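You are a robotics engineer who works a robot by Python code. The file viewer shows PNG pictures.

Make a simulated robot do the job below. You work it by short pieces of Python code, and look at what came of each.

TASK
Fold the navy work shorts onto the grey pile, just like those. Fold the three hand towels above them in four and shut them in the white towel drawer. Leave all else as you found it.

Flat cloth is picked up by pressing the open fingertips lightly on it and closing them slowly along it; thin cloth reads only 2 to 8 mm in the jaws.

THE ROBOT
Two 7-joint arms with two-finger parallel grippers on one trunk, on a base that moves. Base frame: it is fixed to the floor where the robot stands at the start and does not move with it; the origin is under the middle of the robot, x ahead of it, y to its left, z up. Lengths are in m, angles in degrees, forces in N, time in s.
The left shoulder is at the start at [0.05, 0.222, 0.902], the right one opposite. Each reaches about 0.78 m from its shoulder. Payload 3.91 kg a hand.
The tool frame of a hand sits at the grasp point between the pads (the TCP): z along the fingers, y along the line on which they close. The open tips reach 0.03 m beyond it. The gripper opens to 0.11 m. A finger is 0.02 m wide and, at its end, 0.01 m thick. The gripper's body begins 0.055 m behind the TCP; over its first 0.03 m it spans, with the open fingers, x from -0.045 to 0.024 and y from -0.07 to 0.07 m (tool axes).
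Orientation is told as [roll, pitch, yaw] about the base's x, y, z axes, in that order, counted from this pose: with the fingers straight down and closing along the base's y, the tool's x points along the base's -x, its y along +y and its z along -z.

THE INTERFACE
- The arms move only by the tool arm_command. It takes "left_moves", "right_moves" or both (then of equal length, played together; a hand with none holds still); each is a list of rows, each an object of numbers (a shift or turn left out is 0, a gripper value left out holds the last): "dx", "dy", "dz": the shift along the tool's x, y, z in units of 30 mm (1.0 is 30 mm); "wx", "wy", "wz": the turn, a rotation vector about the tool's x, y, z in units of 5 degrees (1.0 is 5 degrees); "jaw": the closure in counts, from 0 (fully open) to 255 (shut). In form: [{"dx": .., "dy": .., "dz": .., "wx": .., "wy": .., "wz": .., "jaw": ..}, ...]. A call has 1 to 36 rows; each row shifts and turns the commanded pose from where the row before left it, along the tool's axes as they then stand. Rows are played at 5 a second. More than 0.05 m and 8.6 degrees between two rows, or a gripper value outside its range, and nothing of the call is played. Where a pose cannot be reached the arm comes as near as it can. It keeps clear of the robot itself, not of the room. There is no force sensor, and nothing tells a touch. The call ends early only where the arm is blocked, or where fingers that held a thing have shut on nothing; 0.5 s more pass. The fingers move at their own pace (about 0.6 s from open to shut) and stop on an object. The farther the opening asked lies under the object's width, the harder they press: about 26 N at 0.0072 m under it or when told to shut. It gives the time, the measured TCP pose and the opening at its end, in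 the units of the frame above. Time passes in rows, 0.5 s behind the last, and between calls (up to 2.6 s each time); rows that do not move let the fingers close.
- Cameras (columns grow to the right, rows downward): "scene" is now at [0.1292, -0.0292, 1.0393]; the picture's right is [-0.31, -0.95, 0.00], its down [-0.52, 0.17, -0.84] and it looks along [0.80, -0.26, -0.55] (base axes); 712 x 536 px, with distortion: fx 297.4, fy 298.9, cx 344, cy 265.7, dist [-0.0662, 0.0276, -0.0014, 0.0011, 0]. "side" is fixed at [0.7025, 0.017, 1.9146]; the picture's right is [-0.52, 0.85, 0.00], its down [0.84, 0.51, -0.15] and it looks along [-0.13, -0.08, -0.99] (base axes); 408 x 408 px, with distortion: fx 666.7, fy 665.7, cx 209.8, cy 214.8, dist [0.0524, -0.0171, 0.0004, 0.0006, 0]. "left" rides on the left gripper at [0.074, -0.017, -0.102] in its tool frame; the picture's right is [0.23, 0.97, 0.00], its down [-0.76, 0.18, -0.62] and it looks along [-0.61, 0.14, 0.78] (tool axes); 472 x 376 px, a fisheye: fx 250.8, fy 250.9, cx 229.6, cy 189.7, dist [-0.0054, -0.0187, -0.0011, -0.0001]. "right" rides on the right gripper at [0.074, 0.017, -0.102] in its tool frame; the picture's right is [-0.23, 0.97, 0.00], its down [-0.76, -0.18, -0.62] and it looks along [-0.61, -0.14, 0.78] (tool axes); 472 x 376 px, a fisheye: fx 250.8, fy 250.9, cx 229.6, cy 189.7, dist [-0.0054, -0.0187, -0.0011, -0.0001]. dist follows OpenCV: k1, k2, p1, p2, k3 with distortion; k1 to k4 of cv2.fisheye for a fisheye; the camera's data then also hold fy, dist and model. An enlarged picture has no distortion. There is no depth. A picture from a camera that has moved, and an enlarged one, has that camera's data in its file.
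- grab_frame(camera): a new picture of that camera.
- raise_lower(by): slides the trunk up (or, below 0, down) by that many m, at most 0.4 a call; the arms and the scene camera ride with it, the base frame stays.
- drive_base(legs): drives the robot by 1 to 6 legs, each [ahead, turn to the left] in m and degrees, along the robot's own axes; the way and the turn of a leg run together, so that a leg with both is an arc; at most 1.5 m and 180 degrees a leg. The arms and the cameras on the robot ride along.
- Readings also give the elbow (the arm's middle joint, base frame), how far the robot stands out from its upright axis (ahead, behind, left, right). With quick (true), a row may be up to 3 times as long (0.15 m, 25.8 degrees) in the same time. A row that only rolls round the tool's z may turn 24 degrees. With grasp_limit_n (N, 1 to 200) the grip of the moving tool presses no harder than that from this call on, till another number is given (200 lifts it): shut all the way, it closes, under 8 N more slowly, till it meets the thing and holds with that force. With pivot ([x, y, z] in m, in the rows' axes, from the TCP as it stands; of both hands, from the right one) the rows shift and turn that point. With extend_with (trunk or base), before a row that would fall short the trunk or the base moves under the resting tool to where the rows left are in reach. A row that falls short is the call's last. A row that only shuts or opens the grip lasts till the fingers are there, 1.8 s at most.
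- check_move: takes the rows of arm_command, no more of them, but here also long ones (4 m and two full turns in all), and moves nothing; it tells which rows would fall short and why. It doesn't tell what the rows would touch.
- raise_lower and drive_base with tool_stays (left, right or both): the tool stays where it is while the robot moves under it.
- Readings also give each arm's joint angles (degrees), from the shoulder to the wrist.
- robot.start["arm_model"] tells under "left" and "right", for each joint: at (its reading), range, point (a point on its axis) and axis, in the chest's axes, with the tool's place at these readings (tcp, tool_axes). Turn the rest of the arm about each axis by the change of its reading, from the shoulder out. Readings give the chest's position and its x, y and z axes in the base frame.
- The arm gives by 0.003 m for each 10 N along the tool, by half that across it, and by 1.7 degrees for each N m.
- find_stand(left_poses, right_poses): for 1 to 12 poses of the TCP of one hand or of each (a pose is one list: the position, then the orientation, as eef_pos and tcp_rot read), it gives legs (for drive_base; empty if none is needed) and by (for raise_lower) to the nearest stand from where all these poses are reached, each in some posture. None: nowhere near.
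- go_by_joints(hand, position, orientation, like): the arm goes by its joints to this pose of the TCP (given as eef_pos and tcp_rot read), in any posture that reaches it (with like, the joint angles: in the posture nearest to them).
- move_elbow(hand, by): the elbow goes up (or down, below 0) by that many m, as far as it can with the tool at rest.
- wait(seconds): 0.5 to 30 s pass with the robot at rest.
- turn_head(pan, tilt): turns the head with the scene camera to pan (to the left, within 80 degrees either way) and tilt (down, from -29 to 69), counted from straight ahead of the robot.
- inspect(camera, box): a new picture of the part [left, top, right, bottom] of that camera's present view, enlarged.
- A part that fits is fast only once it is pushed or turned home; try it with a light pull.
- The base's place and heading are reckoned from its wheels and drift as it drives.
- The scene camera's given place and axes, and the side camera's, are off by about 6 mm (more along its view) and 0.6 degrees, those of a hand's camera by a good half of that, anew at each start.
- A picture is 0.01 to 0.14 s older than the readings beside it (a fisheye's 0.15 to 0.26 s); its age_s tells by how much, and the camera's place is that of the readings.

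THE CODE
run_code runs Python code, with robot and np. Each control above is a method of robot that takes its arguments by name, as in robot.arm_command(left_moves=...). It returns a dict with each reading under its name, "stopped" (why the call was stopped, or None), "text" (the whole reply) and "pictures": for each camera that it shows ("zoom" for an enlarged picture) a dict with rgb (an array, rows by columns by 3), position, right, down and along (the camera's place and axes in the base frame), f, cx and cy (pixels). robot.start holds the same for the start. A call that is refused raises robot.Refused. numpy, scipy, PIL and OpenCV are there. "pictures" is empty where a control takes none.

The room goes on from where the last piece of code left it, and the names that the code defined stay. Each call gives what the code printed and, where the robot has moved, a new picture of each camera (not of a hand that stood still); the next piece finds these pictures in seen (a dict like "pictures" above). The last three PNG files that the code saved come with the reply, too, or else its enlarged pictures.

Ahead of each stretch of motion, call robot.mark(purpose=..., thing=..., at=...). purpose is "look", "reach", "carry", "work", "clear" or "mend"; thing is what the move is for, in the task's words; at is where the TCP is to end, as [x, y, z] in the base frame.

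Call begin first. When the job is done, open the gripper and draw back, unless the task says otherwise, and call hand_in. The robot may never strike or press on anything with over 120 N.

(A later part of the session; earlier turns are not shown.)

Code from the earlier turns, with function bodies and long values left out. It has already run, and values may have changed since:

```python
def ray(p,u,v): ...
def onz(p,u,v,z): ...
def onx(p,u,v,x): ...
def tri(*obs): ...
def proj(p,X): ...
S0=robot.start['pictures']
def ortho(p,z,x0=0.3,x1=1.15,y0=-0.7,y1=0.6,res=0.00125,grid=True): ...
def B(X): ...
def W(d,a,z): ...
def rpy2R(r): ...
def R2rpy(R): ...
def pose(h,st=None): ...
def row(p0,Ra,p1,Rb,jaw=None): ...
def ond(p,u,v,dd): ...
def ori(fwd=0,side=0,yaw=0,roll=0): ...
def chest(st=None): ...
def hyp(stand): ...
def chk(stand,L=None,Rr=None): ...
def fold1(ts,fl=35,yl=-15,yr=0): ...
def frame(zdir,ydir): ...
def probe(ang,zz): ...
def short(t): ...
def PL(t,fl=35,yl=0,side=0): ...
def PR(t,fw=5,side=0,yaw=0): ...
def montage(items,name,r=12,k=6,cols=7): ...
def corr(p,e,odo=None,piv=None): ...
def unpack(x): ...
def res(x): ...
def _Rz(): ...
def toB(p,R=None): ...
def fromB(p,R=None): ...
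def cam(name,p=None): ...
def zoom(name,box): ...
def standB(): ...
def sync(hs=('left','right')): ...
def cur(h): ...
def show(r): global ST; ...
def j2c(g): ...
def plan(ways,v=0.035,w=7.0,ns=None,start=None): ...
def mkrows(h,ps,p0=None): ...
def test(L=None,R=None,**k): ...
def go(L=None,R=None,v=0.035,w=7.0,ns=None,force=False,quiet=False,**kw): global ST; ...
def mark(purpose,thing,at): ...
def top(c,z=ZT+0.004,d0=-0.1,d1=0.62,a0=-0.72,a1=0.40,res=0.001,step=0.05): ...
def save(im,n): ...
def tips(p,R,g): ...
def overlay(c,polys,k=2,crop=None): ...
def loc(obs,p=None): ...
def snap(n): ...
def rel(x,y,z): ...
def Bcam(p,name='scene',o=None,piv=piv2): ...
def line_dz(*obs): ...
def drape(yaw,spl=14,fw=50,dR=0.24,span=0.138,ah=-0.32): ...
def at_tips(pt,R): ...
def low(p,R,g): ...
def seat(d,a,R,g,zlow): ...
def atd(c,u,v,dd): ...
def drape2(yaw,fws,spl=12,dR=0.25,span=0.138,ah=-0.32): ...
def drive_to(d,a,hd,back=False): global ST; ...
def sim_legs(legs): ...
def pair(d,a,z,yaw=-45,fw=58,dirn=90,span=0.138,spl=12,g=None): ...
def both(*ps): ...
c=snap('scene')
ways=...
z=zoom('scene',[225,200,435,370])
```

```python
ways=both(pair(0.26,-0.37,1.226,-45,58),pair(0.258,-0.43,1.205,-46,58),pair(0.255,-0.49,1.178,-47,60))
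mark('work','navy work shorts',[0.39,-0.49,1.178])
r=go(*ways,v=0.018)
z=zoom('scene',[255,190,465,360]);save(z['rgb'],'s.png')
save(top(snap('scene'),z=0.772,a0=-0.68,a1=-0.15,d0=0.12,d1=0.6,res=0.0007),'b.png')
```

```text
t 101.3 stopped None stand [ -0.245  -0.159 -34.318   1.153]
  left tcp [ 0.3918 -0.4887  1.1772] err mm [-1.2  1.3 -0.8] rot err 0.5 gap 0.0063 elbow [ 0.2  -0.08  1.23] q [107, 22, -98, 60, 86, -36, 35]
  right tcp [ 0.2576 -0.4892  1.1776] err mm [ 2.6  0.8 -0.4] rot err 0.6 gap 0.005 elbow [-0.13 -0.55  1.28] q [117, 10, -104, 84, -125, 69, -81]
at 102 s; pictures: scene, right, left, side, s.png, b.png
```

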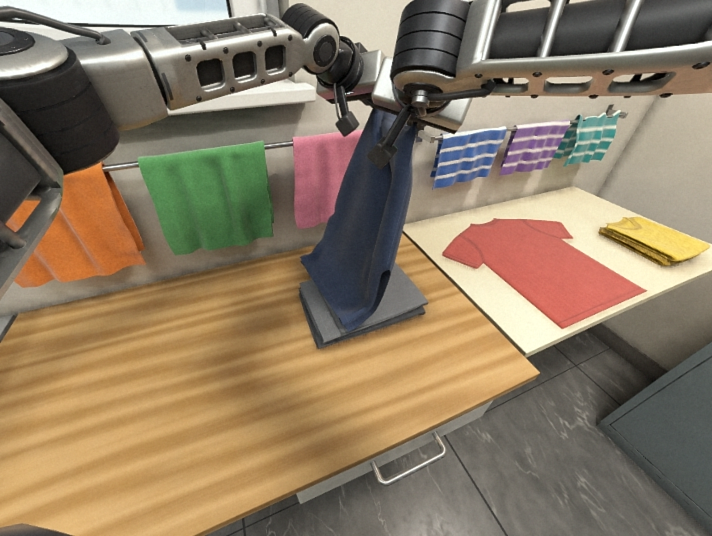

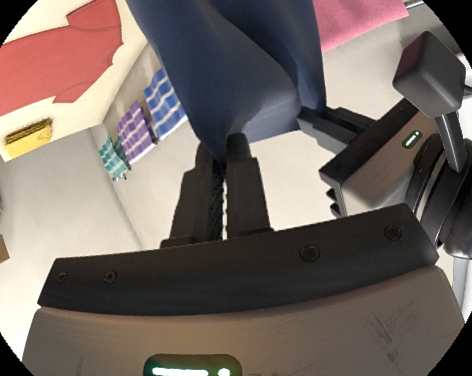

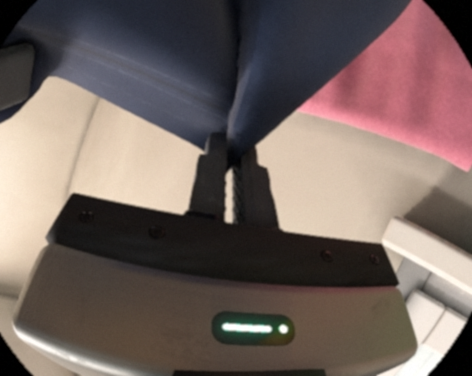

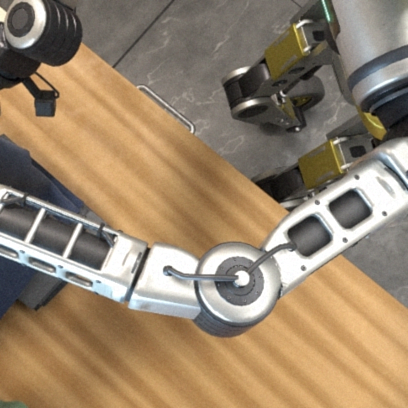

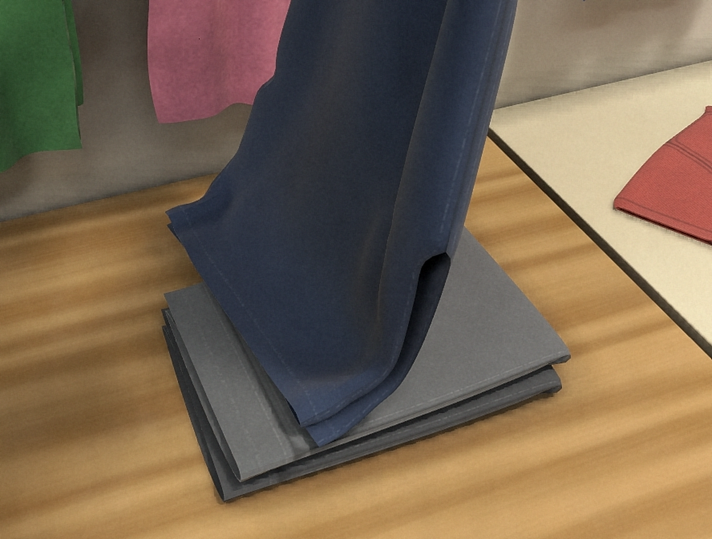

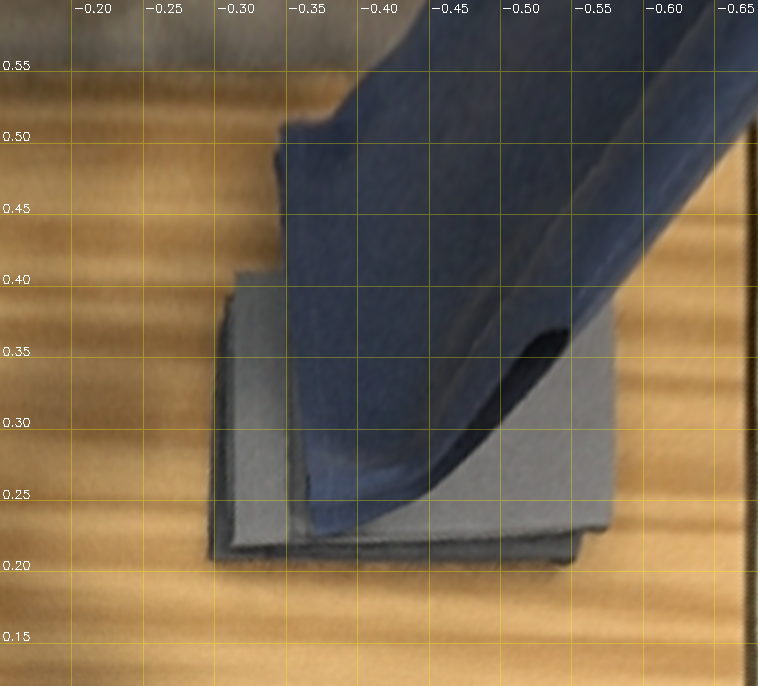

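```python
ways=both(pair(0.258,-0.55,1.11,-48,61),pair(0.255,-0.572,1.035,-48,62),pair(0.248,-0.52,0.985,-48,58),pair(0.242,-0.43,0.925,-48,54),pair(0.238,-0.36,0.845,-48,50))
print(test(*ways,v=0.02))
mark('work','navy work shorts',[0.376,-0.335,0.805])
r=go(*ways,v=0.02)
z=zoom('scene',[255,190,465,360]);save(z['rgb'],'s.png')
save(top(snap('scene'),z=0.78,a0=-0.68,a1=-0.15,d0=0.12,d1=0.6,res=0.0007),'b.png')
```

```text
(25, 'OK')
t 107.9 stopped None stand [ -0.245  -0.159 -34.322   1.151]
  left tcp [ 0.3747 -0.3584  0.8449] err mm [-1.3  1.6 -0.1] rot err 0.1 gap 0.0063 elbow [0.21 0.01 1.1 ] q [78, 40, -109, 77, 51, -12, 56]
  right tcp [ 0.2398 -0.3612  0.8459] err mm [ 1.8 -1.2  0.9] rot err 0.6 gap 0.005 elbow [-0.06 -0.47  1.09] q [80, -10, -118, 75, -150, 71, -55]
at 108 s; pictures: scene, right, left, side, s.png, b.png
```

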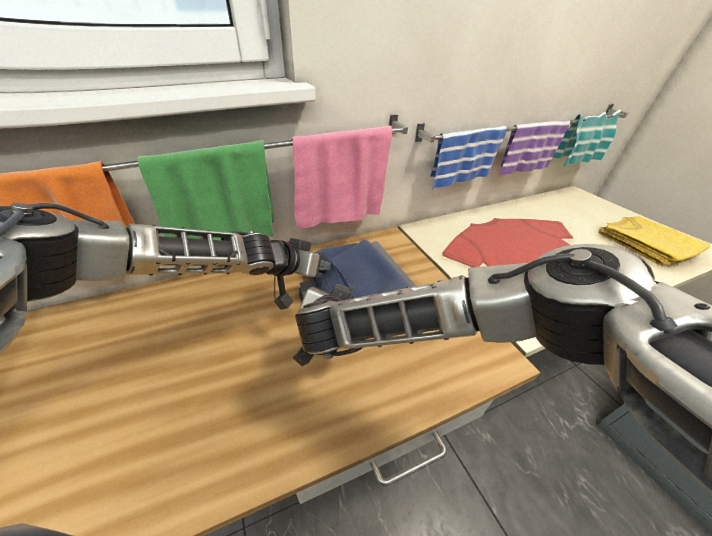

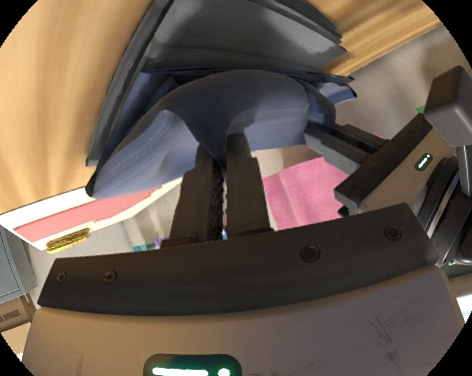

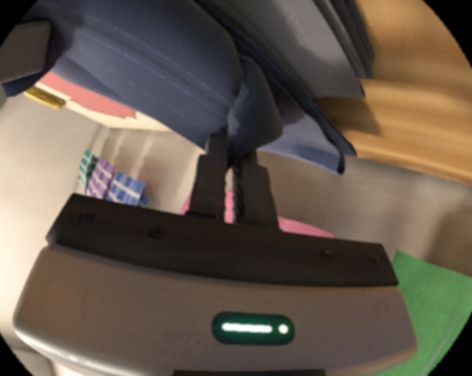

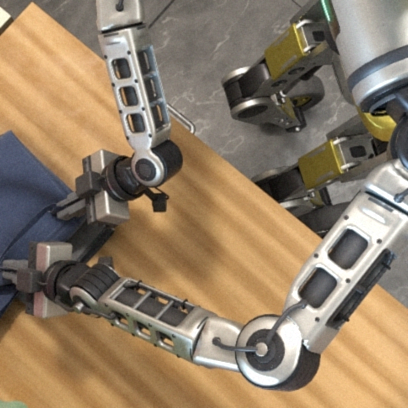

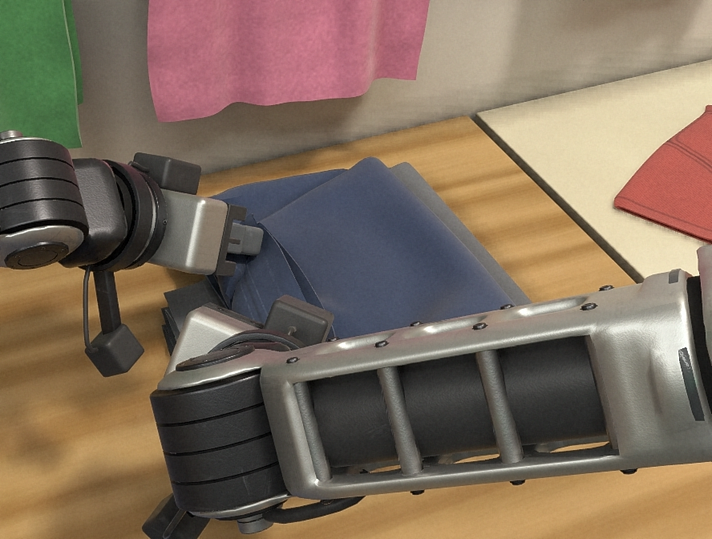

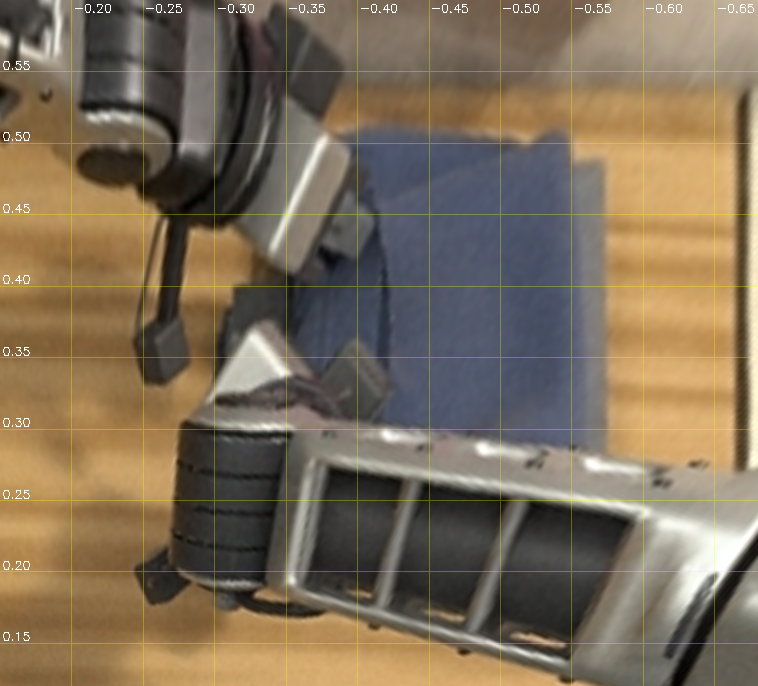

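```python
zs=zoom('side',[0,110,140,330]);save(zs['rgb'],'s.png')
a=top(zs,z=0.785,a0=-0.62,a1=-0.25,d0=0.15,d1=0.5,res=0.0007);b=top(cam('side',S0['side']),z=0.768,a0=-0.62,a1=-0.25,d0=0.15,d1=0.5,res=0.0007)
save(np.hstack([a,b]),'b.png')
z=zoom('right',[60,0,380,230]);save(z['rgb'],'r.png')
```

```text
at 108 s; pictures: s.png, b.png, r.png
```

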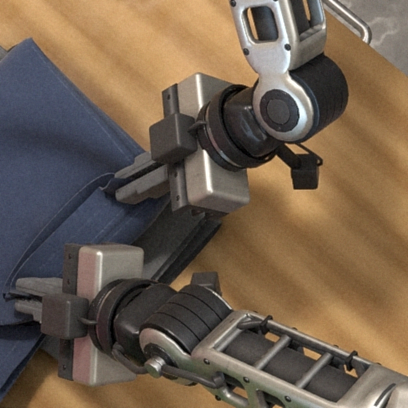

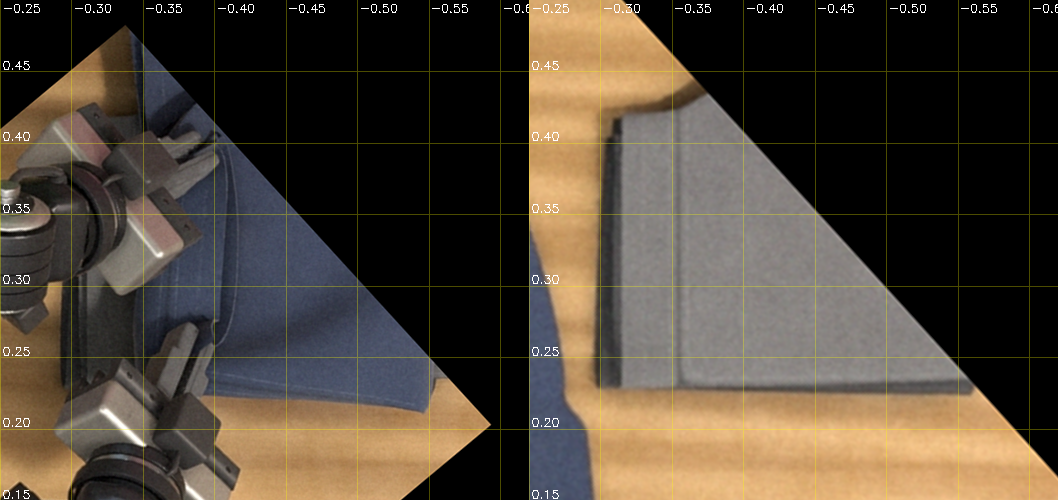

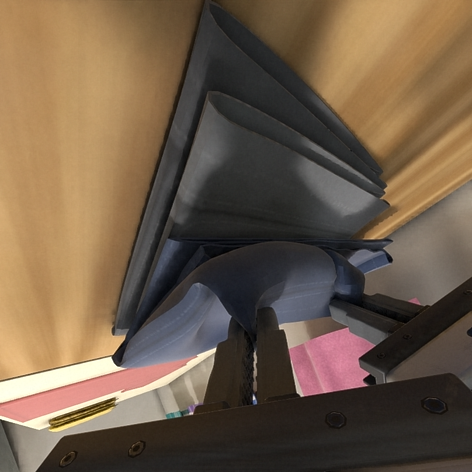

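```python
ways=both(pair(0.246,-0.45,0.945,-48,56),pair(0.256,-0.55,1.01,-49,64),pair(0.258,-0.583,0.992,-49,66),pair(0.252,-0.52,0.945,-49,62),pair(0.246,-0.44,0.893,-49,58),pair(0.242,-0.375,0.845,-49,54))
print(test(*ways,v=0.022))
mark('mend','navy work shorts',[0.38,-0.375,0.845])
r=go(*ways,v=0.022)
zs=zoom('side',[0,110,140,330])
a=top(zs,z=0.785,a0=-0.62,a1=-0.25,d0=0.15,d1=0.56,res=0.0007);b=top(snap('scene'),z=0.78,a0=-0.62,a1=-0.25,d0=0.15,d1=0.56,res=0.0007)
save(np.hstack([a,b]),'b.png')
```

```text
(28, 'OK')
t 113.9 stopped None stand [ -0.245  -0.159 -34.322   1.152]
  left tcp [ 0.3788 -0.3732  0.8448] err mm [-1.2  1.8 -0.2] rot err 0.3 gap 0.0065 elbow [0.21 0.01 1.08] q [73, 39, -103, 74, 43, -12, 60]
  right tcp [ 0.2438 -0.3759  0.8454] err mm [ 1.8 -0.9  0.4] rot err 0.7 gap 0.005 elbow [-0.06 -0.47  1.08] q [78, -10, -118, 73, -155, 73, -53]
at 114 s; pictures: scene, right, left, side, b.png
```

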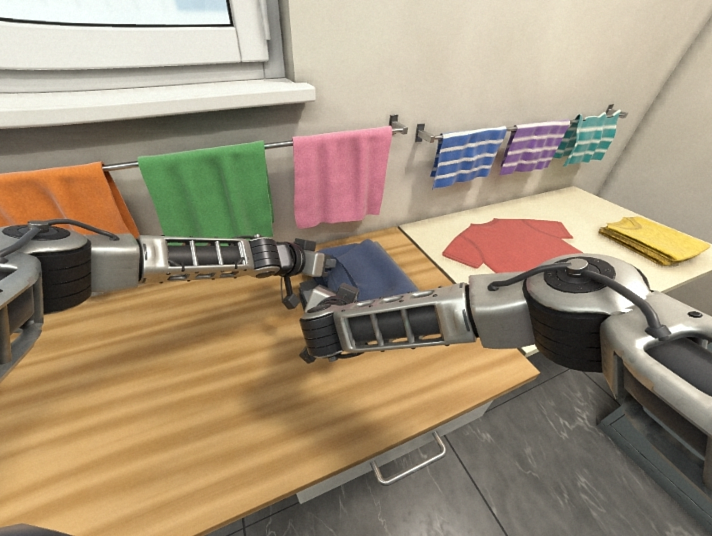

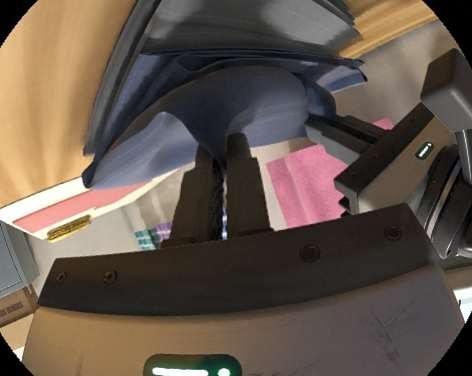

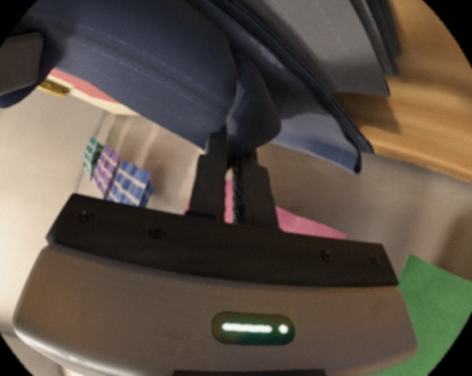

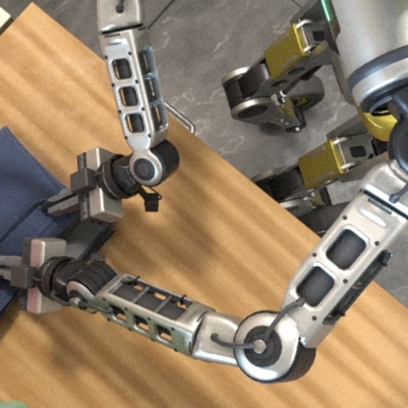

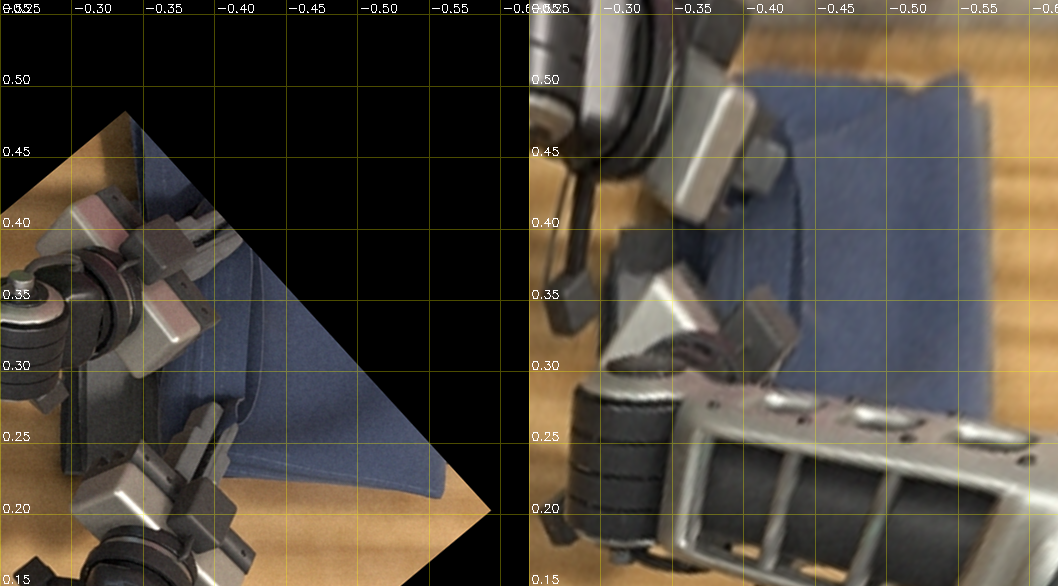

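```python
ways=both(pair(0.238,-0.335,0.826,-48,59),pair(0.236,-0.312,0.812,-47,61))
print(test(*ways,v=0.012))
mark('work','navy work shorts',[0.374,-0.312,0.812])
r=go(*ways,v=0.012)
zs=zoom('side',[0,110,160,330]);save(zs['rgb'],'s.png')
a=top(zs,z=0.785,a0=-0.62,a1=-0.25,d0=0.15,d1=0.56,res=0.0007);b=top(snap('scene'),z=0.78,a0=-0.62,a1=-0.25,d0=0.15,d1=0.56,res=0.0007)
save(np.hstack([a,b]),'b.png')
```

```text
(7, 'OK')
t 115.8 stopped None stand [ -0.245  -0.159 -34.322   1.152]
  left tcp [ 0.3725 -0.3114  0.8141] err mm [-1.5  0.6  2.1] rot err 0.2 gap 0.0065 elbow [0.17 0.08 1.01] q [47, 47, -73, 81, 17, -11, 64]
  right tcp [ 0.2386 -0.3142  0.8146] err mm [ 2.6 -2.2  2.6] rot err 0.6 gap 0.0052 elbow [-0.05 -0.41  1.05] q [70, -21, -124, 63, -162, 78, -48]
at 116 s; pictures: scene, right, left, side, s.png, b.png
```

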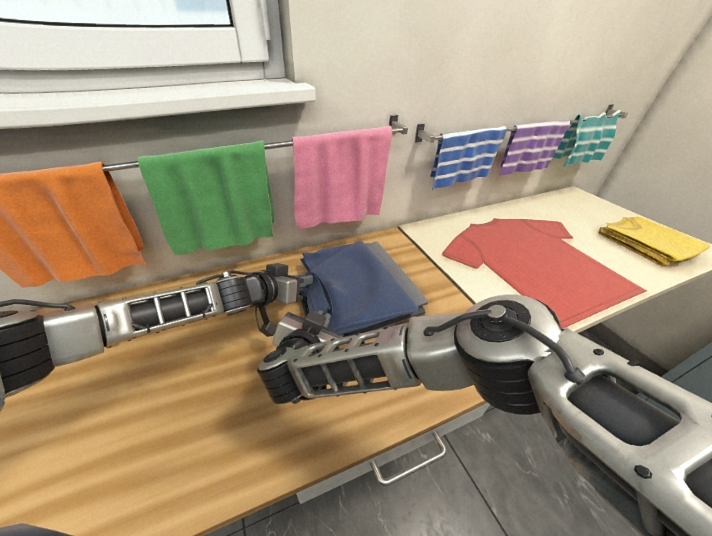

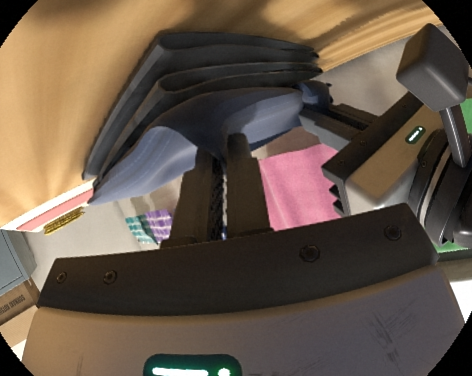

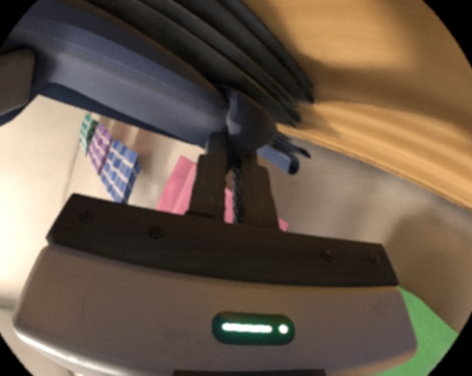

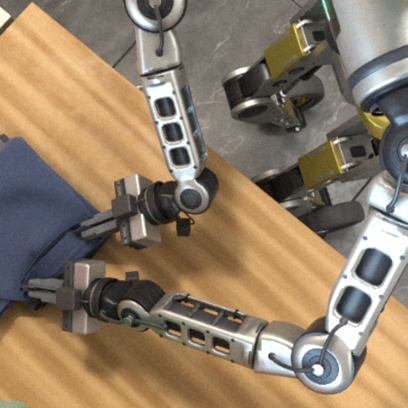

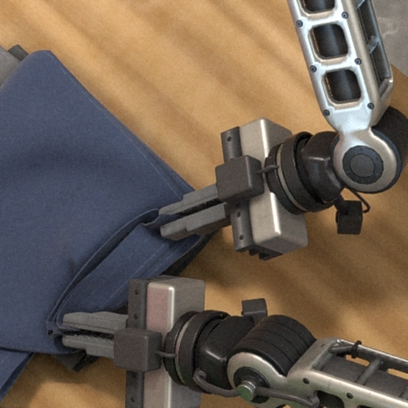

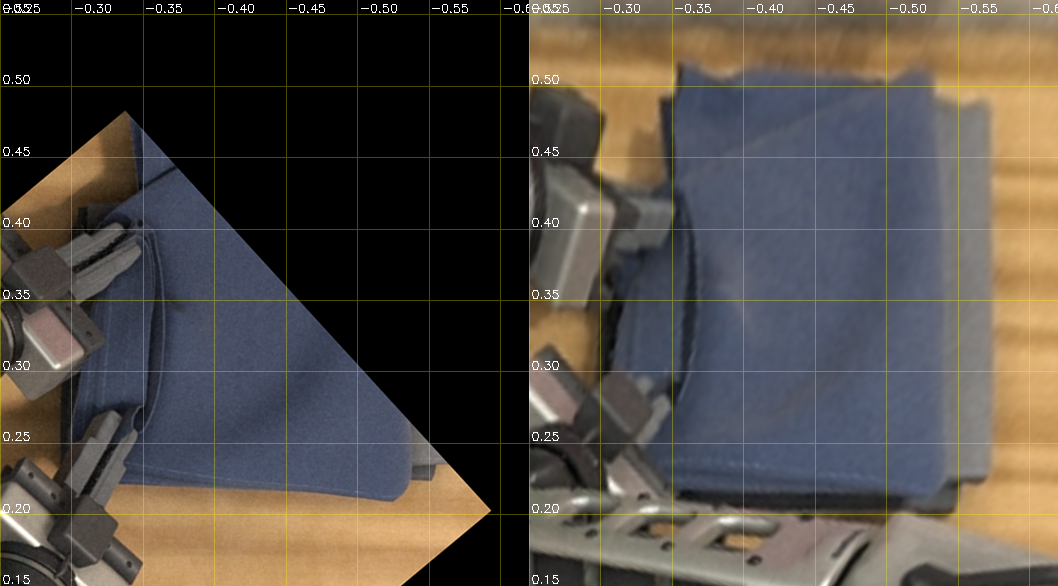

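```python
ways=both(pair(0.242,-0.385,0.89,-48,60),pair(0.252,-0.49,0.965,-49,62),pair(0.254,-0.53,0.955,-49,63),pair(0.248,-0.45,0.885,-49,62),pair(0.240,-0.385,0.826,-48,62))
print(test(*ways,v=0.022))
mark('mend','navy work shorts',[0.378,-0.385,0.826])
r=go(*ways,v=0.022)
zs=zoom('side',[0,110,160,330]);save(zs['rgb'],'s.png')
a=top(zs,z=0.785,a0=-0.62,a1=-0.25,d0=0.15,d1=0.56,res=0.0007);b=top(snap('scene'),z=0.78,a0=-0.62,a1=-0.25,d0=0.15,d1=0.56,res=0.0007)
save(np.hstack([a,b]),'b.png')
```

```text
(23, 'OK')
t 120.8 stopped None stand [ -0.245  -0.159 -34.322   1.153]
  left tcp [ 0.3773 -0.3834  0.827 ] err mm [-0.7  1.6  1. ] rot err 0.4 gap 0.0063 elbow [0.18 0.01 1.01] q [54, 36, -77, 71, 21, -12, 61]
  right tcp [ 0.2424 -0.3859  0.8276] err mm [ 2.4 -0.9  1.6] rot err 0.6 gap 0.005 elbow [-0.06 -0.46  1.07] q [76, -12, -125, 70, -162, 74, -45]
at 121 s; pictures: scene, right, left, side, s.png, b.png
```

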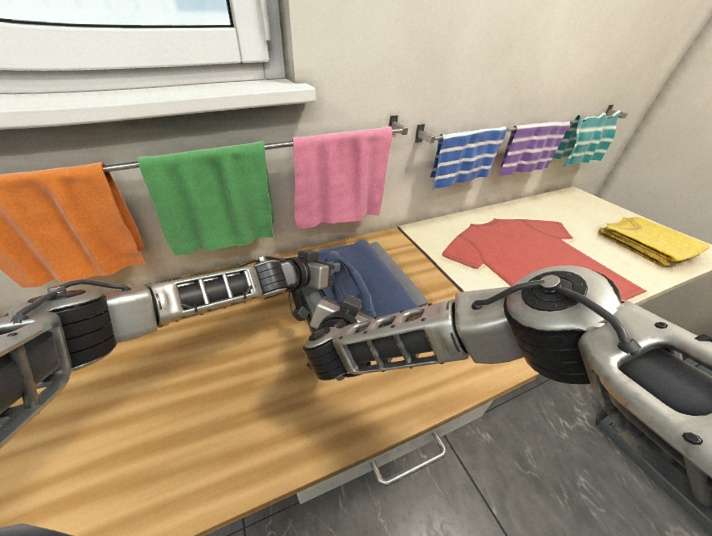

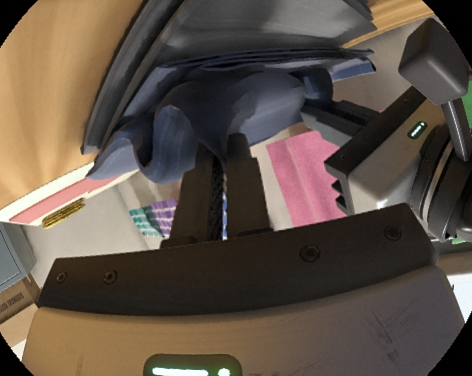

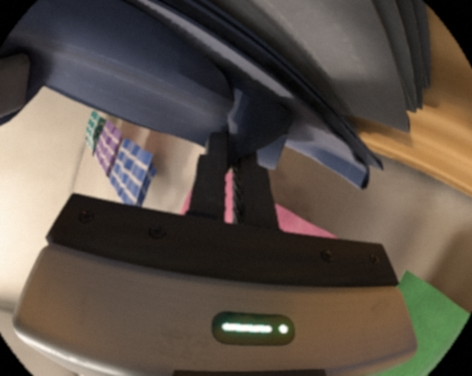

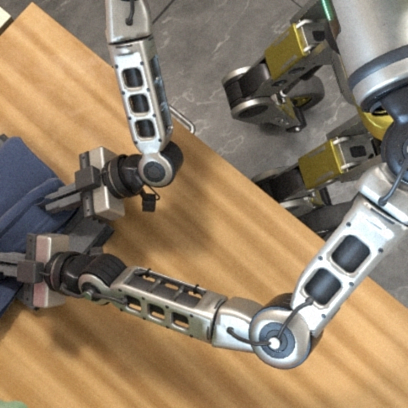

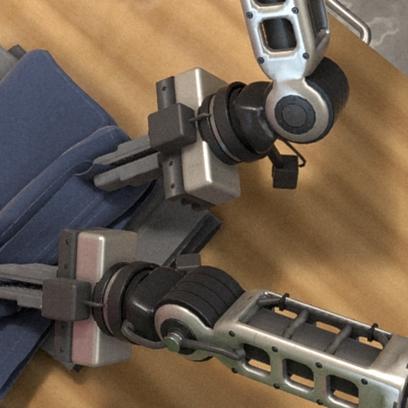

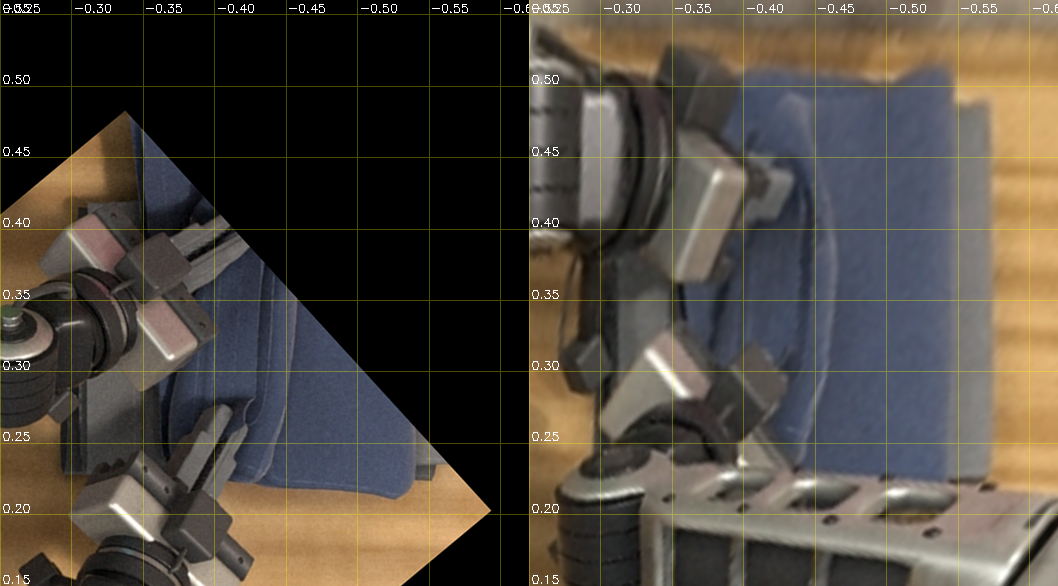

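```python
ways=both(pair(0.248,-0.46,0.975,-48,60),pair(0.256,-0.545,1.068,-49,63),pair(0.259,-0.580,1.04,-49,66),pair(0.259,-0.586,0.992,-49,67))
print(test(*ways,v=0.024))
mark('mend','navy work shorts',[0.397,-0.586,0.992])
r=go(*ways,v=0.024)
z=zoom('scene',[275,190,485,360]);save(z['rgb'],'s.png')
```

```text
(18, 'OK')
t 124.8 stopped None stand [ -0.245  -0.159 -34.322   1.15 ]
  left tcp [ 0.3966 -0.5852  0.9913] err mm [-0.4  0.8 -0.7] rot err 0.4 gap 0.0063 elbow [ 0.14 -0.2   1.1 ] q [79, -4, -81, 20, 85, -15, 5]
  right tcp [ 0.2618 -0.5859  0.9932] err mm [2.8 0.1 1.2] rot err 0.3 gap 0.005 elbow [-0.12 -0.58  1.18] q [97, 15, -118, 81, -157, 60, -60]
at 125 s; pictures: scene, right, left, side, s.png
```

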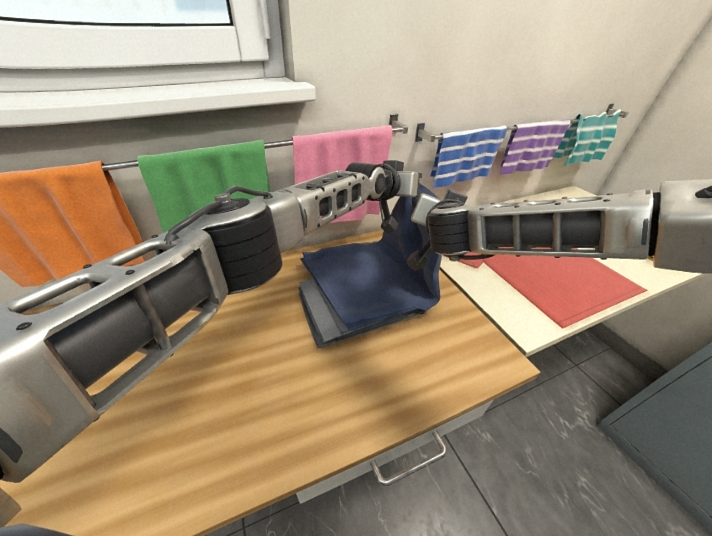

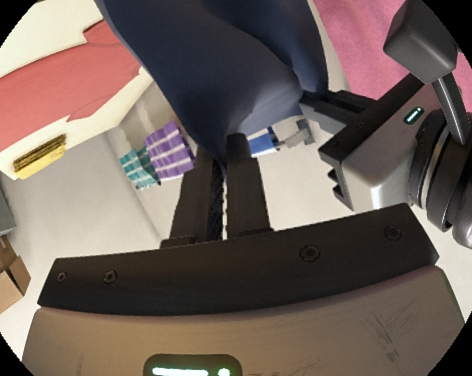

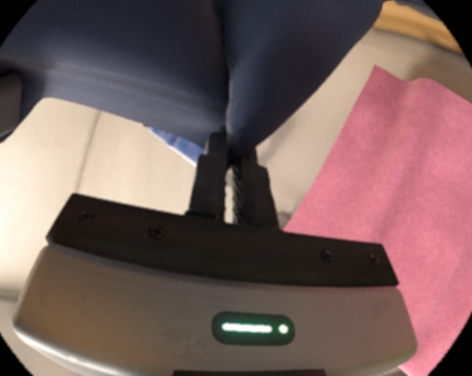

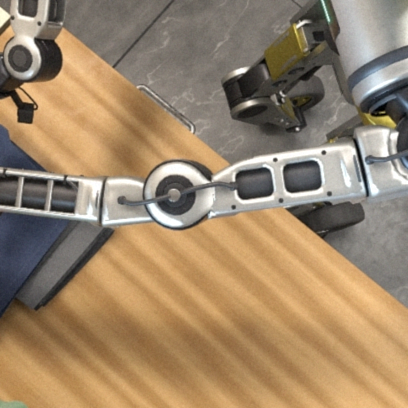

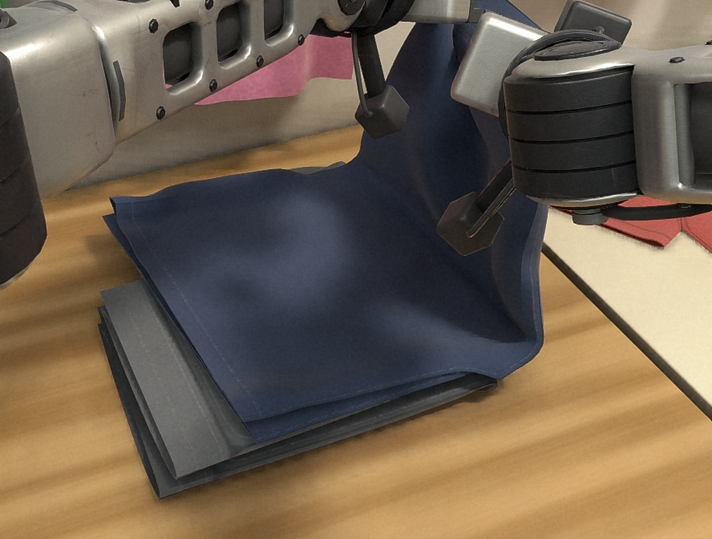

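```python
ways=both(pair(0.254,-0.525,0.955,-49,64),pair(0.248,-0.45,0.895,-49,62),pair(0.243,-0.395,0.838,-48,62))
mark('work','navy work shorts',[0.381,-0.395,0.838])
r=go(*ways,v=0.02)
zs=zoom('side',[0,110,160,330]);save(zs['rgb'],'s.png')
a=top(zs,z=0.785,a0=-0.62,a1=-0.25,d0=0.15,d1=0.56,res=0.0007);b=top(snap('scene'),z=0.78,a0=-0.62,a1=-0.25,d0=0.15,d1=0.56,res=0.0007)
save(np.hstack([a,b]),'b.png')
```

```text
t 128.5 stopped None stand [ -0.245  -0.159 -34.322   1.152]
  left tcp [ 0.3799 -0.3938  0.8377] err mm [-1.1  1.2 -0.3] rot err 0.2 gap 0.0065 elbow [0.18 0.01 1.01] q [55, 35, -76, 71, 26, -14, 56]
  right tcp [ 0.2452 -0.3965  0.839 ] err mm [ 2.2 -1.5  1. ] rot err 0.3 gap 0.005 elbow [-0.06 -0.47  1.07] q [77, -10, -122, 72, -163, 75, -48]
at 128 s; pictures: scene, right, left, side, s.png, b.png
```

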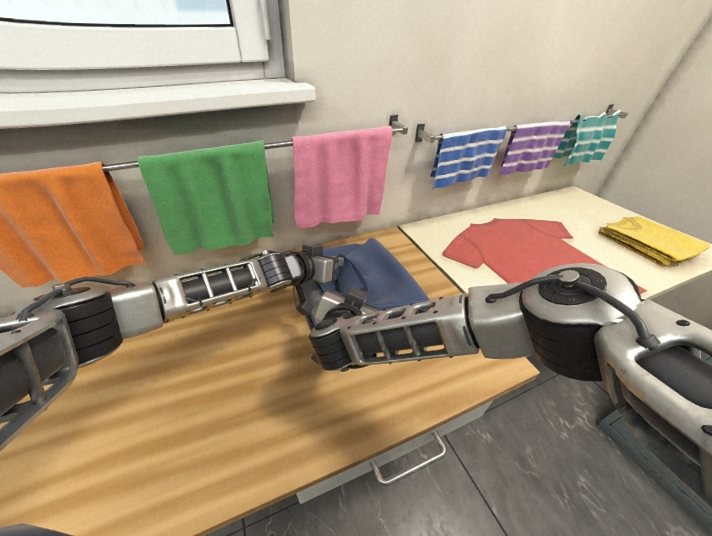

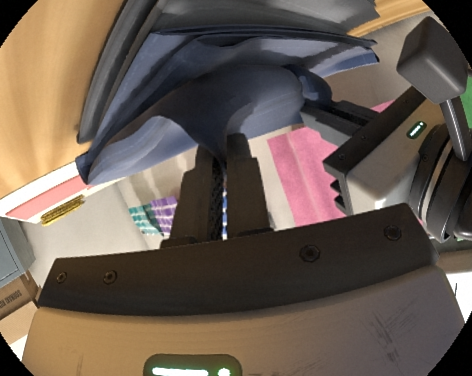

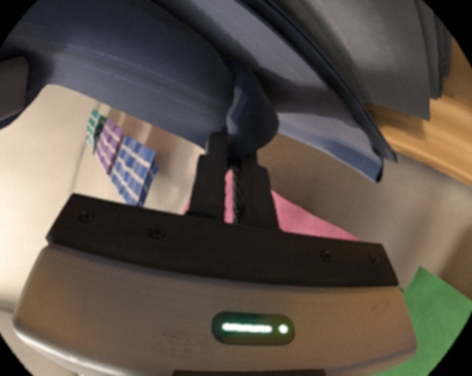

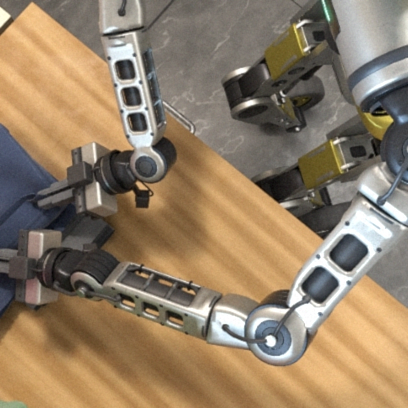

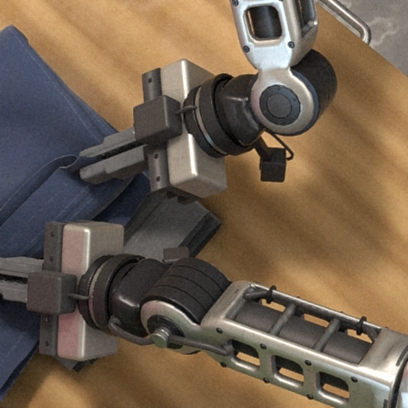

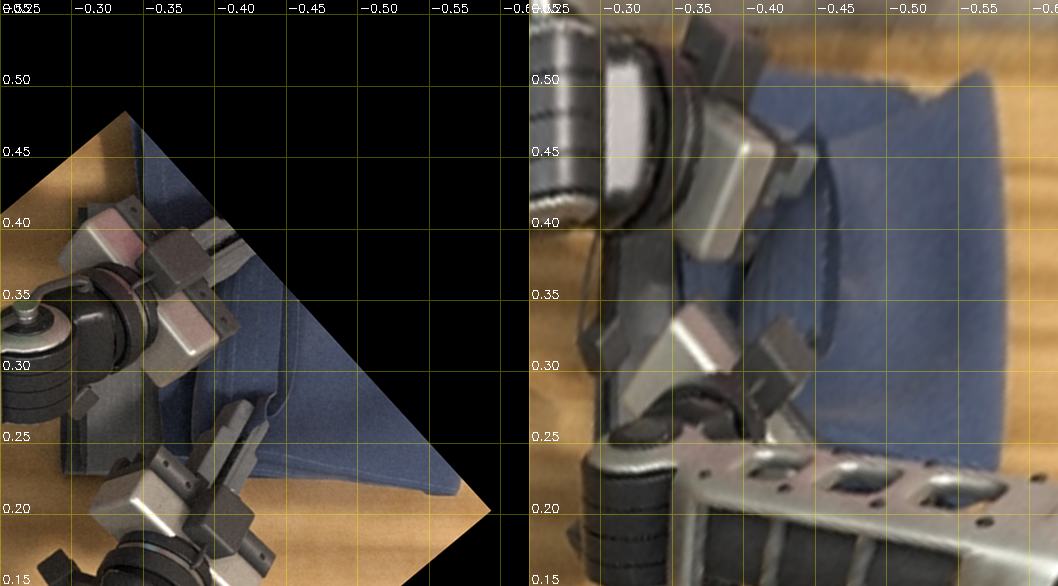

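```python
ways=both(pair(0.240,-0.388,0.838,-48,62,g=0.03),pair(0.222,-0.345,0.845,-46,60,g=0.04,span=0.15),pair(0.18,-0.29,0.875,-40,58,g=0.04,span=0.18))
print(test(*ways,ns=[3,4,4]))
mark('clear','navy work shorts',[0.36,-0.29,0.875])
r=go(*ways,ns=[3,4,4])
z=zoom('scene',[275,200,465,360]);save(z['rgb'],'s.png')
```

```text
(11, 'OK')
t 131.1 stopped None stand [ -0.245  -0.159 -34.322   1.152]
  left tcp [ 0.3602 -0.2892  0.8747] err mm [ 0.2  0.8 -0.3] rot err 0.1 gap 0.0403 elbow [0.17 0.11 1.03] q [48, 55, -69, 98, 21, -28, 66]
  right tcp [ 0.1791 -0.291   0.8746] err mm [-0.9 -1.  -0.4] rot err 0.2 gap 0.0401 elbow [-0.05 -0.46  1.1 ] q [81, -12, -118, 93, -159, 87, -48]
at 131 s; pictures: scene, right, left, side, s.png
```

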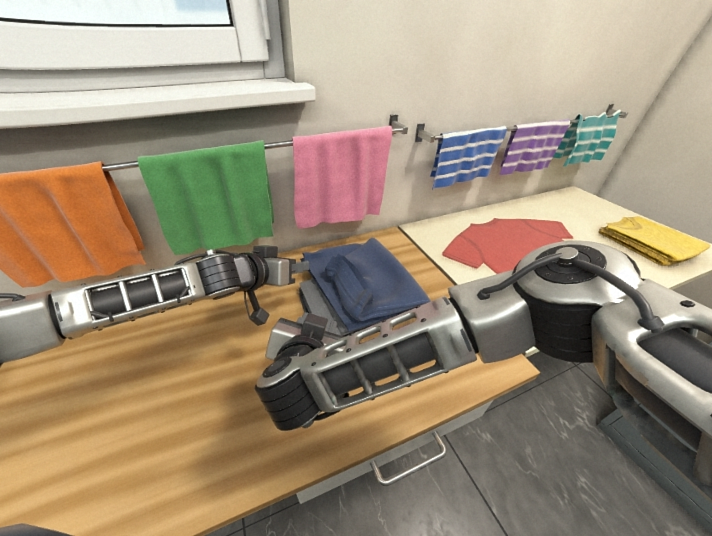

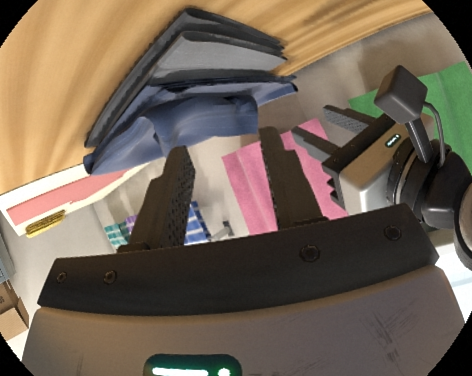

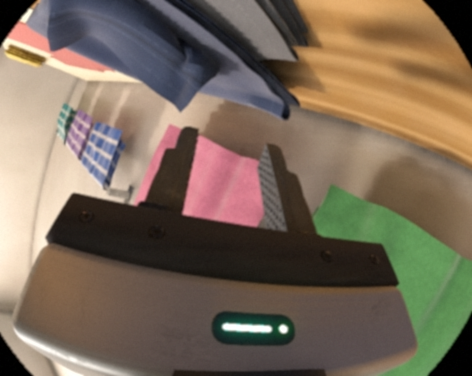

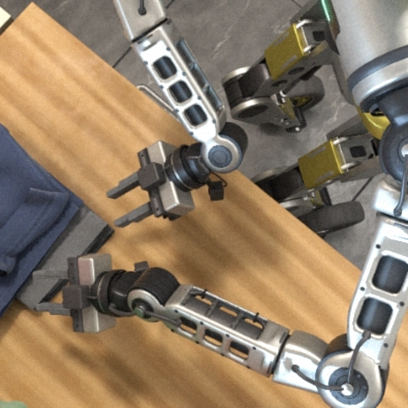

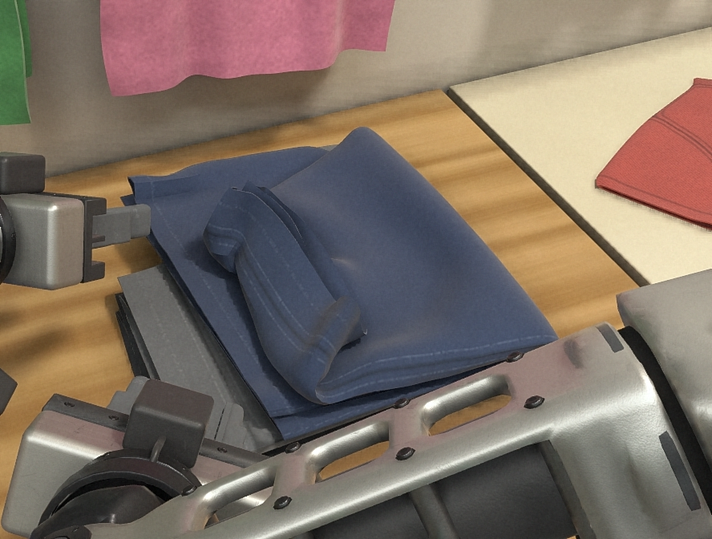

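```python
zr=zoom('right',[70,40,310,200]);save(zr['rgb'],'r.png')
zs=zoom('side',[0,120,120,320]);save(zs['rgb'],'d.png')
zc=zoom('scene',[305,235,425,335]);save(zc['rgb'],'s.png')
```

```text
at 131 s; pictures: r.png, d.png, s.png
```

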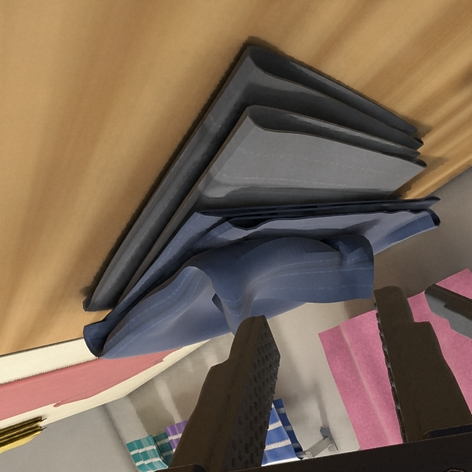

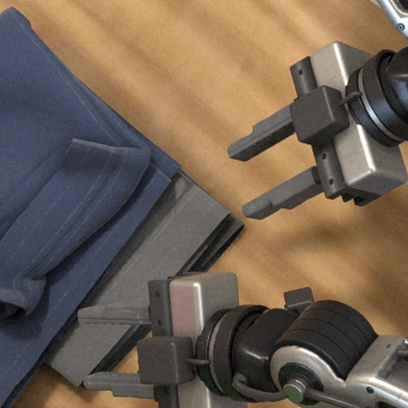

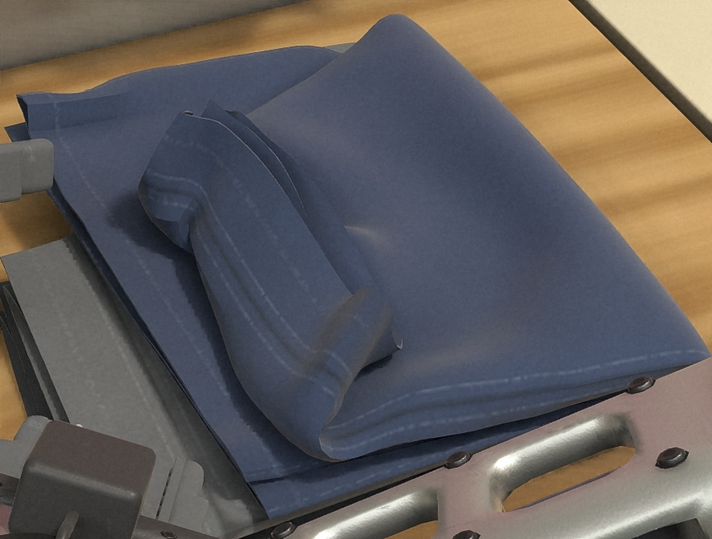

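```python
print('hem inner top',tri((zc,246,478),(zs,180,167),(zr,196,206)))
print('flap front corner',tri((zc,376,290),(zs,73,139)))
print('curl front',tri((zc,325,440),(zs,148,152)))
print('flap far corner',tri((zc,183,112),(zr,372,297)))
print('grey corner',tri((zs,236,213),(zr,246,106)))
print('fold front',tri((zs,12,8),(zr,97,356)), 'fold back',onz(zc,390,15,0.795))
for uv in ((250,150),(300,220),(340,280),(400,345),(212,100)): print(uv,[onz(zc,*uv,zz).round(3) for zz in (0.80,0.82)])
for uv in ((73,139),(55,180),(25,215),(0,245)): print('side',uv,onz(zs,*uv,0.815).round(3))
```

```text
hem inner top (array([ 0.2291, -0.3684,  0.7778]), [0.0091, 0.0027, 0.0072])
flap front corner (array([ 0.2647, -0.435 ,  0.8358]), [0.0003, 0.0003])
curl front (array([ 0.2337, -0.3966,  0.7942]), [0.0031, 0.0031])
flap far corner (array([ 0.3963, -0.4009,  0.8413]), [0.0019, 0.0019])
grey corner (array([ 0.225 , -0.3108,  0.7618]), [0.0012, 0.0012])
fold front (array([ 0.2145, -0.5643,  0.7946]), [0.0007, 0.0007]) fold back [ 0.4882 -0.5551  0.795 ]
(250, 150) [array([ 0.405, -0.439,  0.8  ]), array([ 0.383, -0.43 ,  0.82 ])]
(300, 220) [array([ 0.351, -0.441,  0.8  ]), array([ 0.33 , -0.431,  0.82 ])]
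(340, 280) [array([ 0.308, -0.441,  0.8  ]), array([ 0.29 , -0.432,  0.82 ])]
(400, 345) [array([ 0.264, -0.448,  0.8  ]), array([ 0.247, -0.438,  0.82 ])]
(212, 100) [array([ 0.448, -0.437,  0.8  ]), array([ 0.424, -0.428,  0.82 ])]
side (73, 139) [ 0.265 -0.442  0.815]
side (55, 180) [ 0.3   -0.431  0.815]
side (25, 215) [ 0.337 -0.43   0.815]
side (0, 245) [ 0.368 -0.429  0.815]
at 131 s; pictures: none, as the robot has not moved
```

```python
def stroke(yaw,fw,g=0.07):
    Q=ori(fw,0,yaw)
    pts=[(0.335,-0.50,0.88),(0.338,-0.485,0.806),(0.335,-0.40,0.804),(0.328,-0.33,0.800),(0.325,-0.28,0.812)]
    return [(at_tips(p,Q),Q,g) for p in pts]
for hd in (-10,0):
  for yaw,fw in ((65,35),(50,38),(35,40)):
    w=stroke(yaw,fw);print(hd,yaw,short(chk((-0.245,-0.159,hd,1.153),[([0.35,0.08,0.9],ori(60))]*6,[cur('right')]+[x[:2] for x in w])))
```

```text
-10 65 right : row 2, 3, 4, 5, 6 (row 2: joint 3, 5 at its end ; short by 0.199 m and 76.0 degrees
-10 50 right : row 2, 3, 4, 5, 6 (row 2: joint 3, 5 at its end ; short by 0.187 m and 63.0 degrees
-10 35 right : row 2, 3, 4, 5 (row 2: joint 3, 5 at its end ; short by 0.166 m and 47.0 degrees
0 65 right : row 2, 3, 4, 5, 6 (row 2: joint 3, 5 at its end ; short by 0.213 m and 82.0 degrees
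0 50 right : row 2, 3, 4, 5, 6 (row 2: joint 3, 5 at its end ; short by 0.201 m and 67.0 degrees
0 35 right : row 2, 3, 4 (row 2: joint 3, 5 at its end ; short by 0.184 m and 52.0 degrees
at 131 s; pictures: scene, side
```

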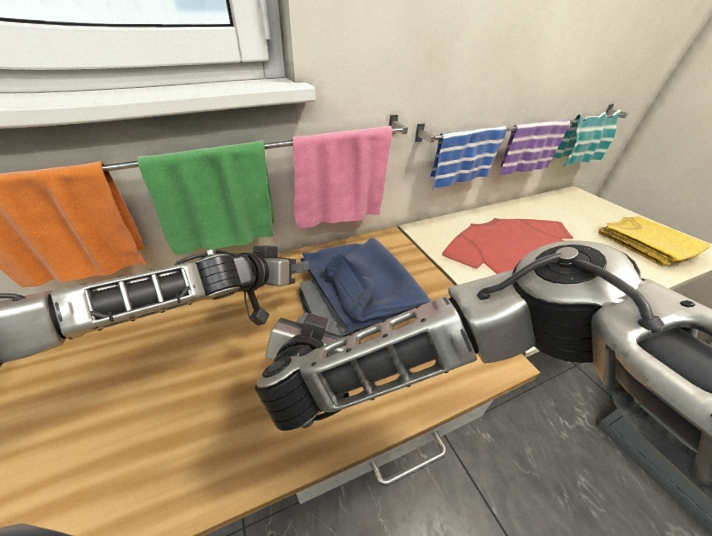

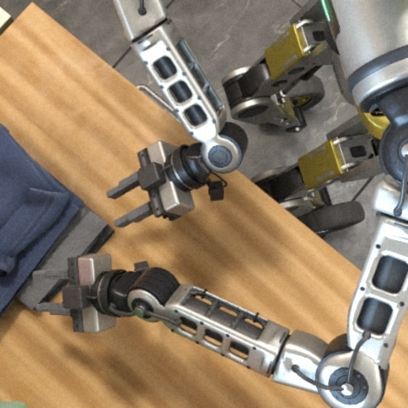

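```python
def stroke(Q,g=0.07):
    pts=[(0.335,-0.495,0.88),(0.338,-0.485,0.806),(0.335,-0.40,0.804),(0.328,-0.33,0.800),(0.325,-0.28,0.812)]
    return [(at_tips(p,Q),Q) for p in pts]
for hd in (0,):
  for nm,Q in dict(y65=ori(30,0,65),y50=ori(32,0,50),y35=ori(35,5,35),y0=ori(45,20,0),r90=ori(30,15,0,roll=90),y70r=ori(30,0,65,roll=180)).items():
    mid=[([0.2,-0.38,0.92],ori(22,0,-10))]
    if nm=='y70r': mid.append(([0.27,-0.45,0.92],ori(25,0,40,roll=110)))
    w=stroke(Q);print(hd,nm,short(chk((-0.245,-0.159,hd,1.153),[([0.35,0.08,0.9],ori(60))]*(6+len(mid)),[cur('right')]+mid+w)))
```

```text
0 y65 right : row 3, 4, 5, 6, 7 (row 3: joint 7 at its end ; short by 0.086 m and 35.0 degrees
0 y50 right : row 3, 4, 5, 6, 7 (row 3: joint 7 at its end ; short by 0.068 m and 23.0 degrees
0 y35 right : row 3, 4, 5, 6 (row 3: joint 7 at its end ; short by 0.046 m and 12.0 degrees
0 y0 OK
0 r90 OK
0 y70r OK
at 131 s; pictures: scene, side
```

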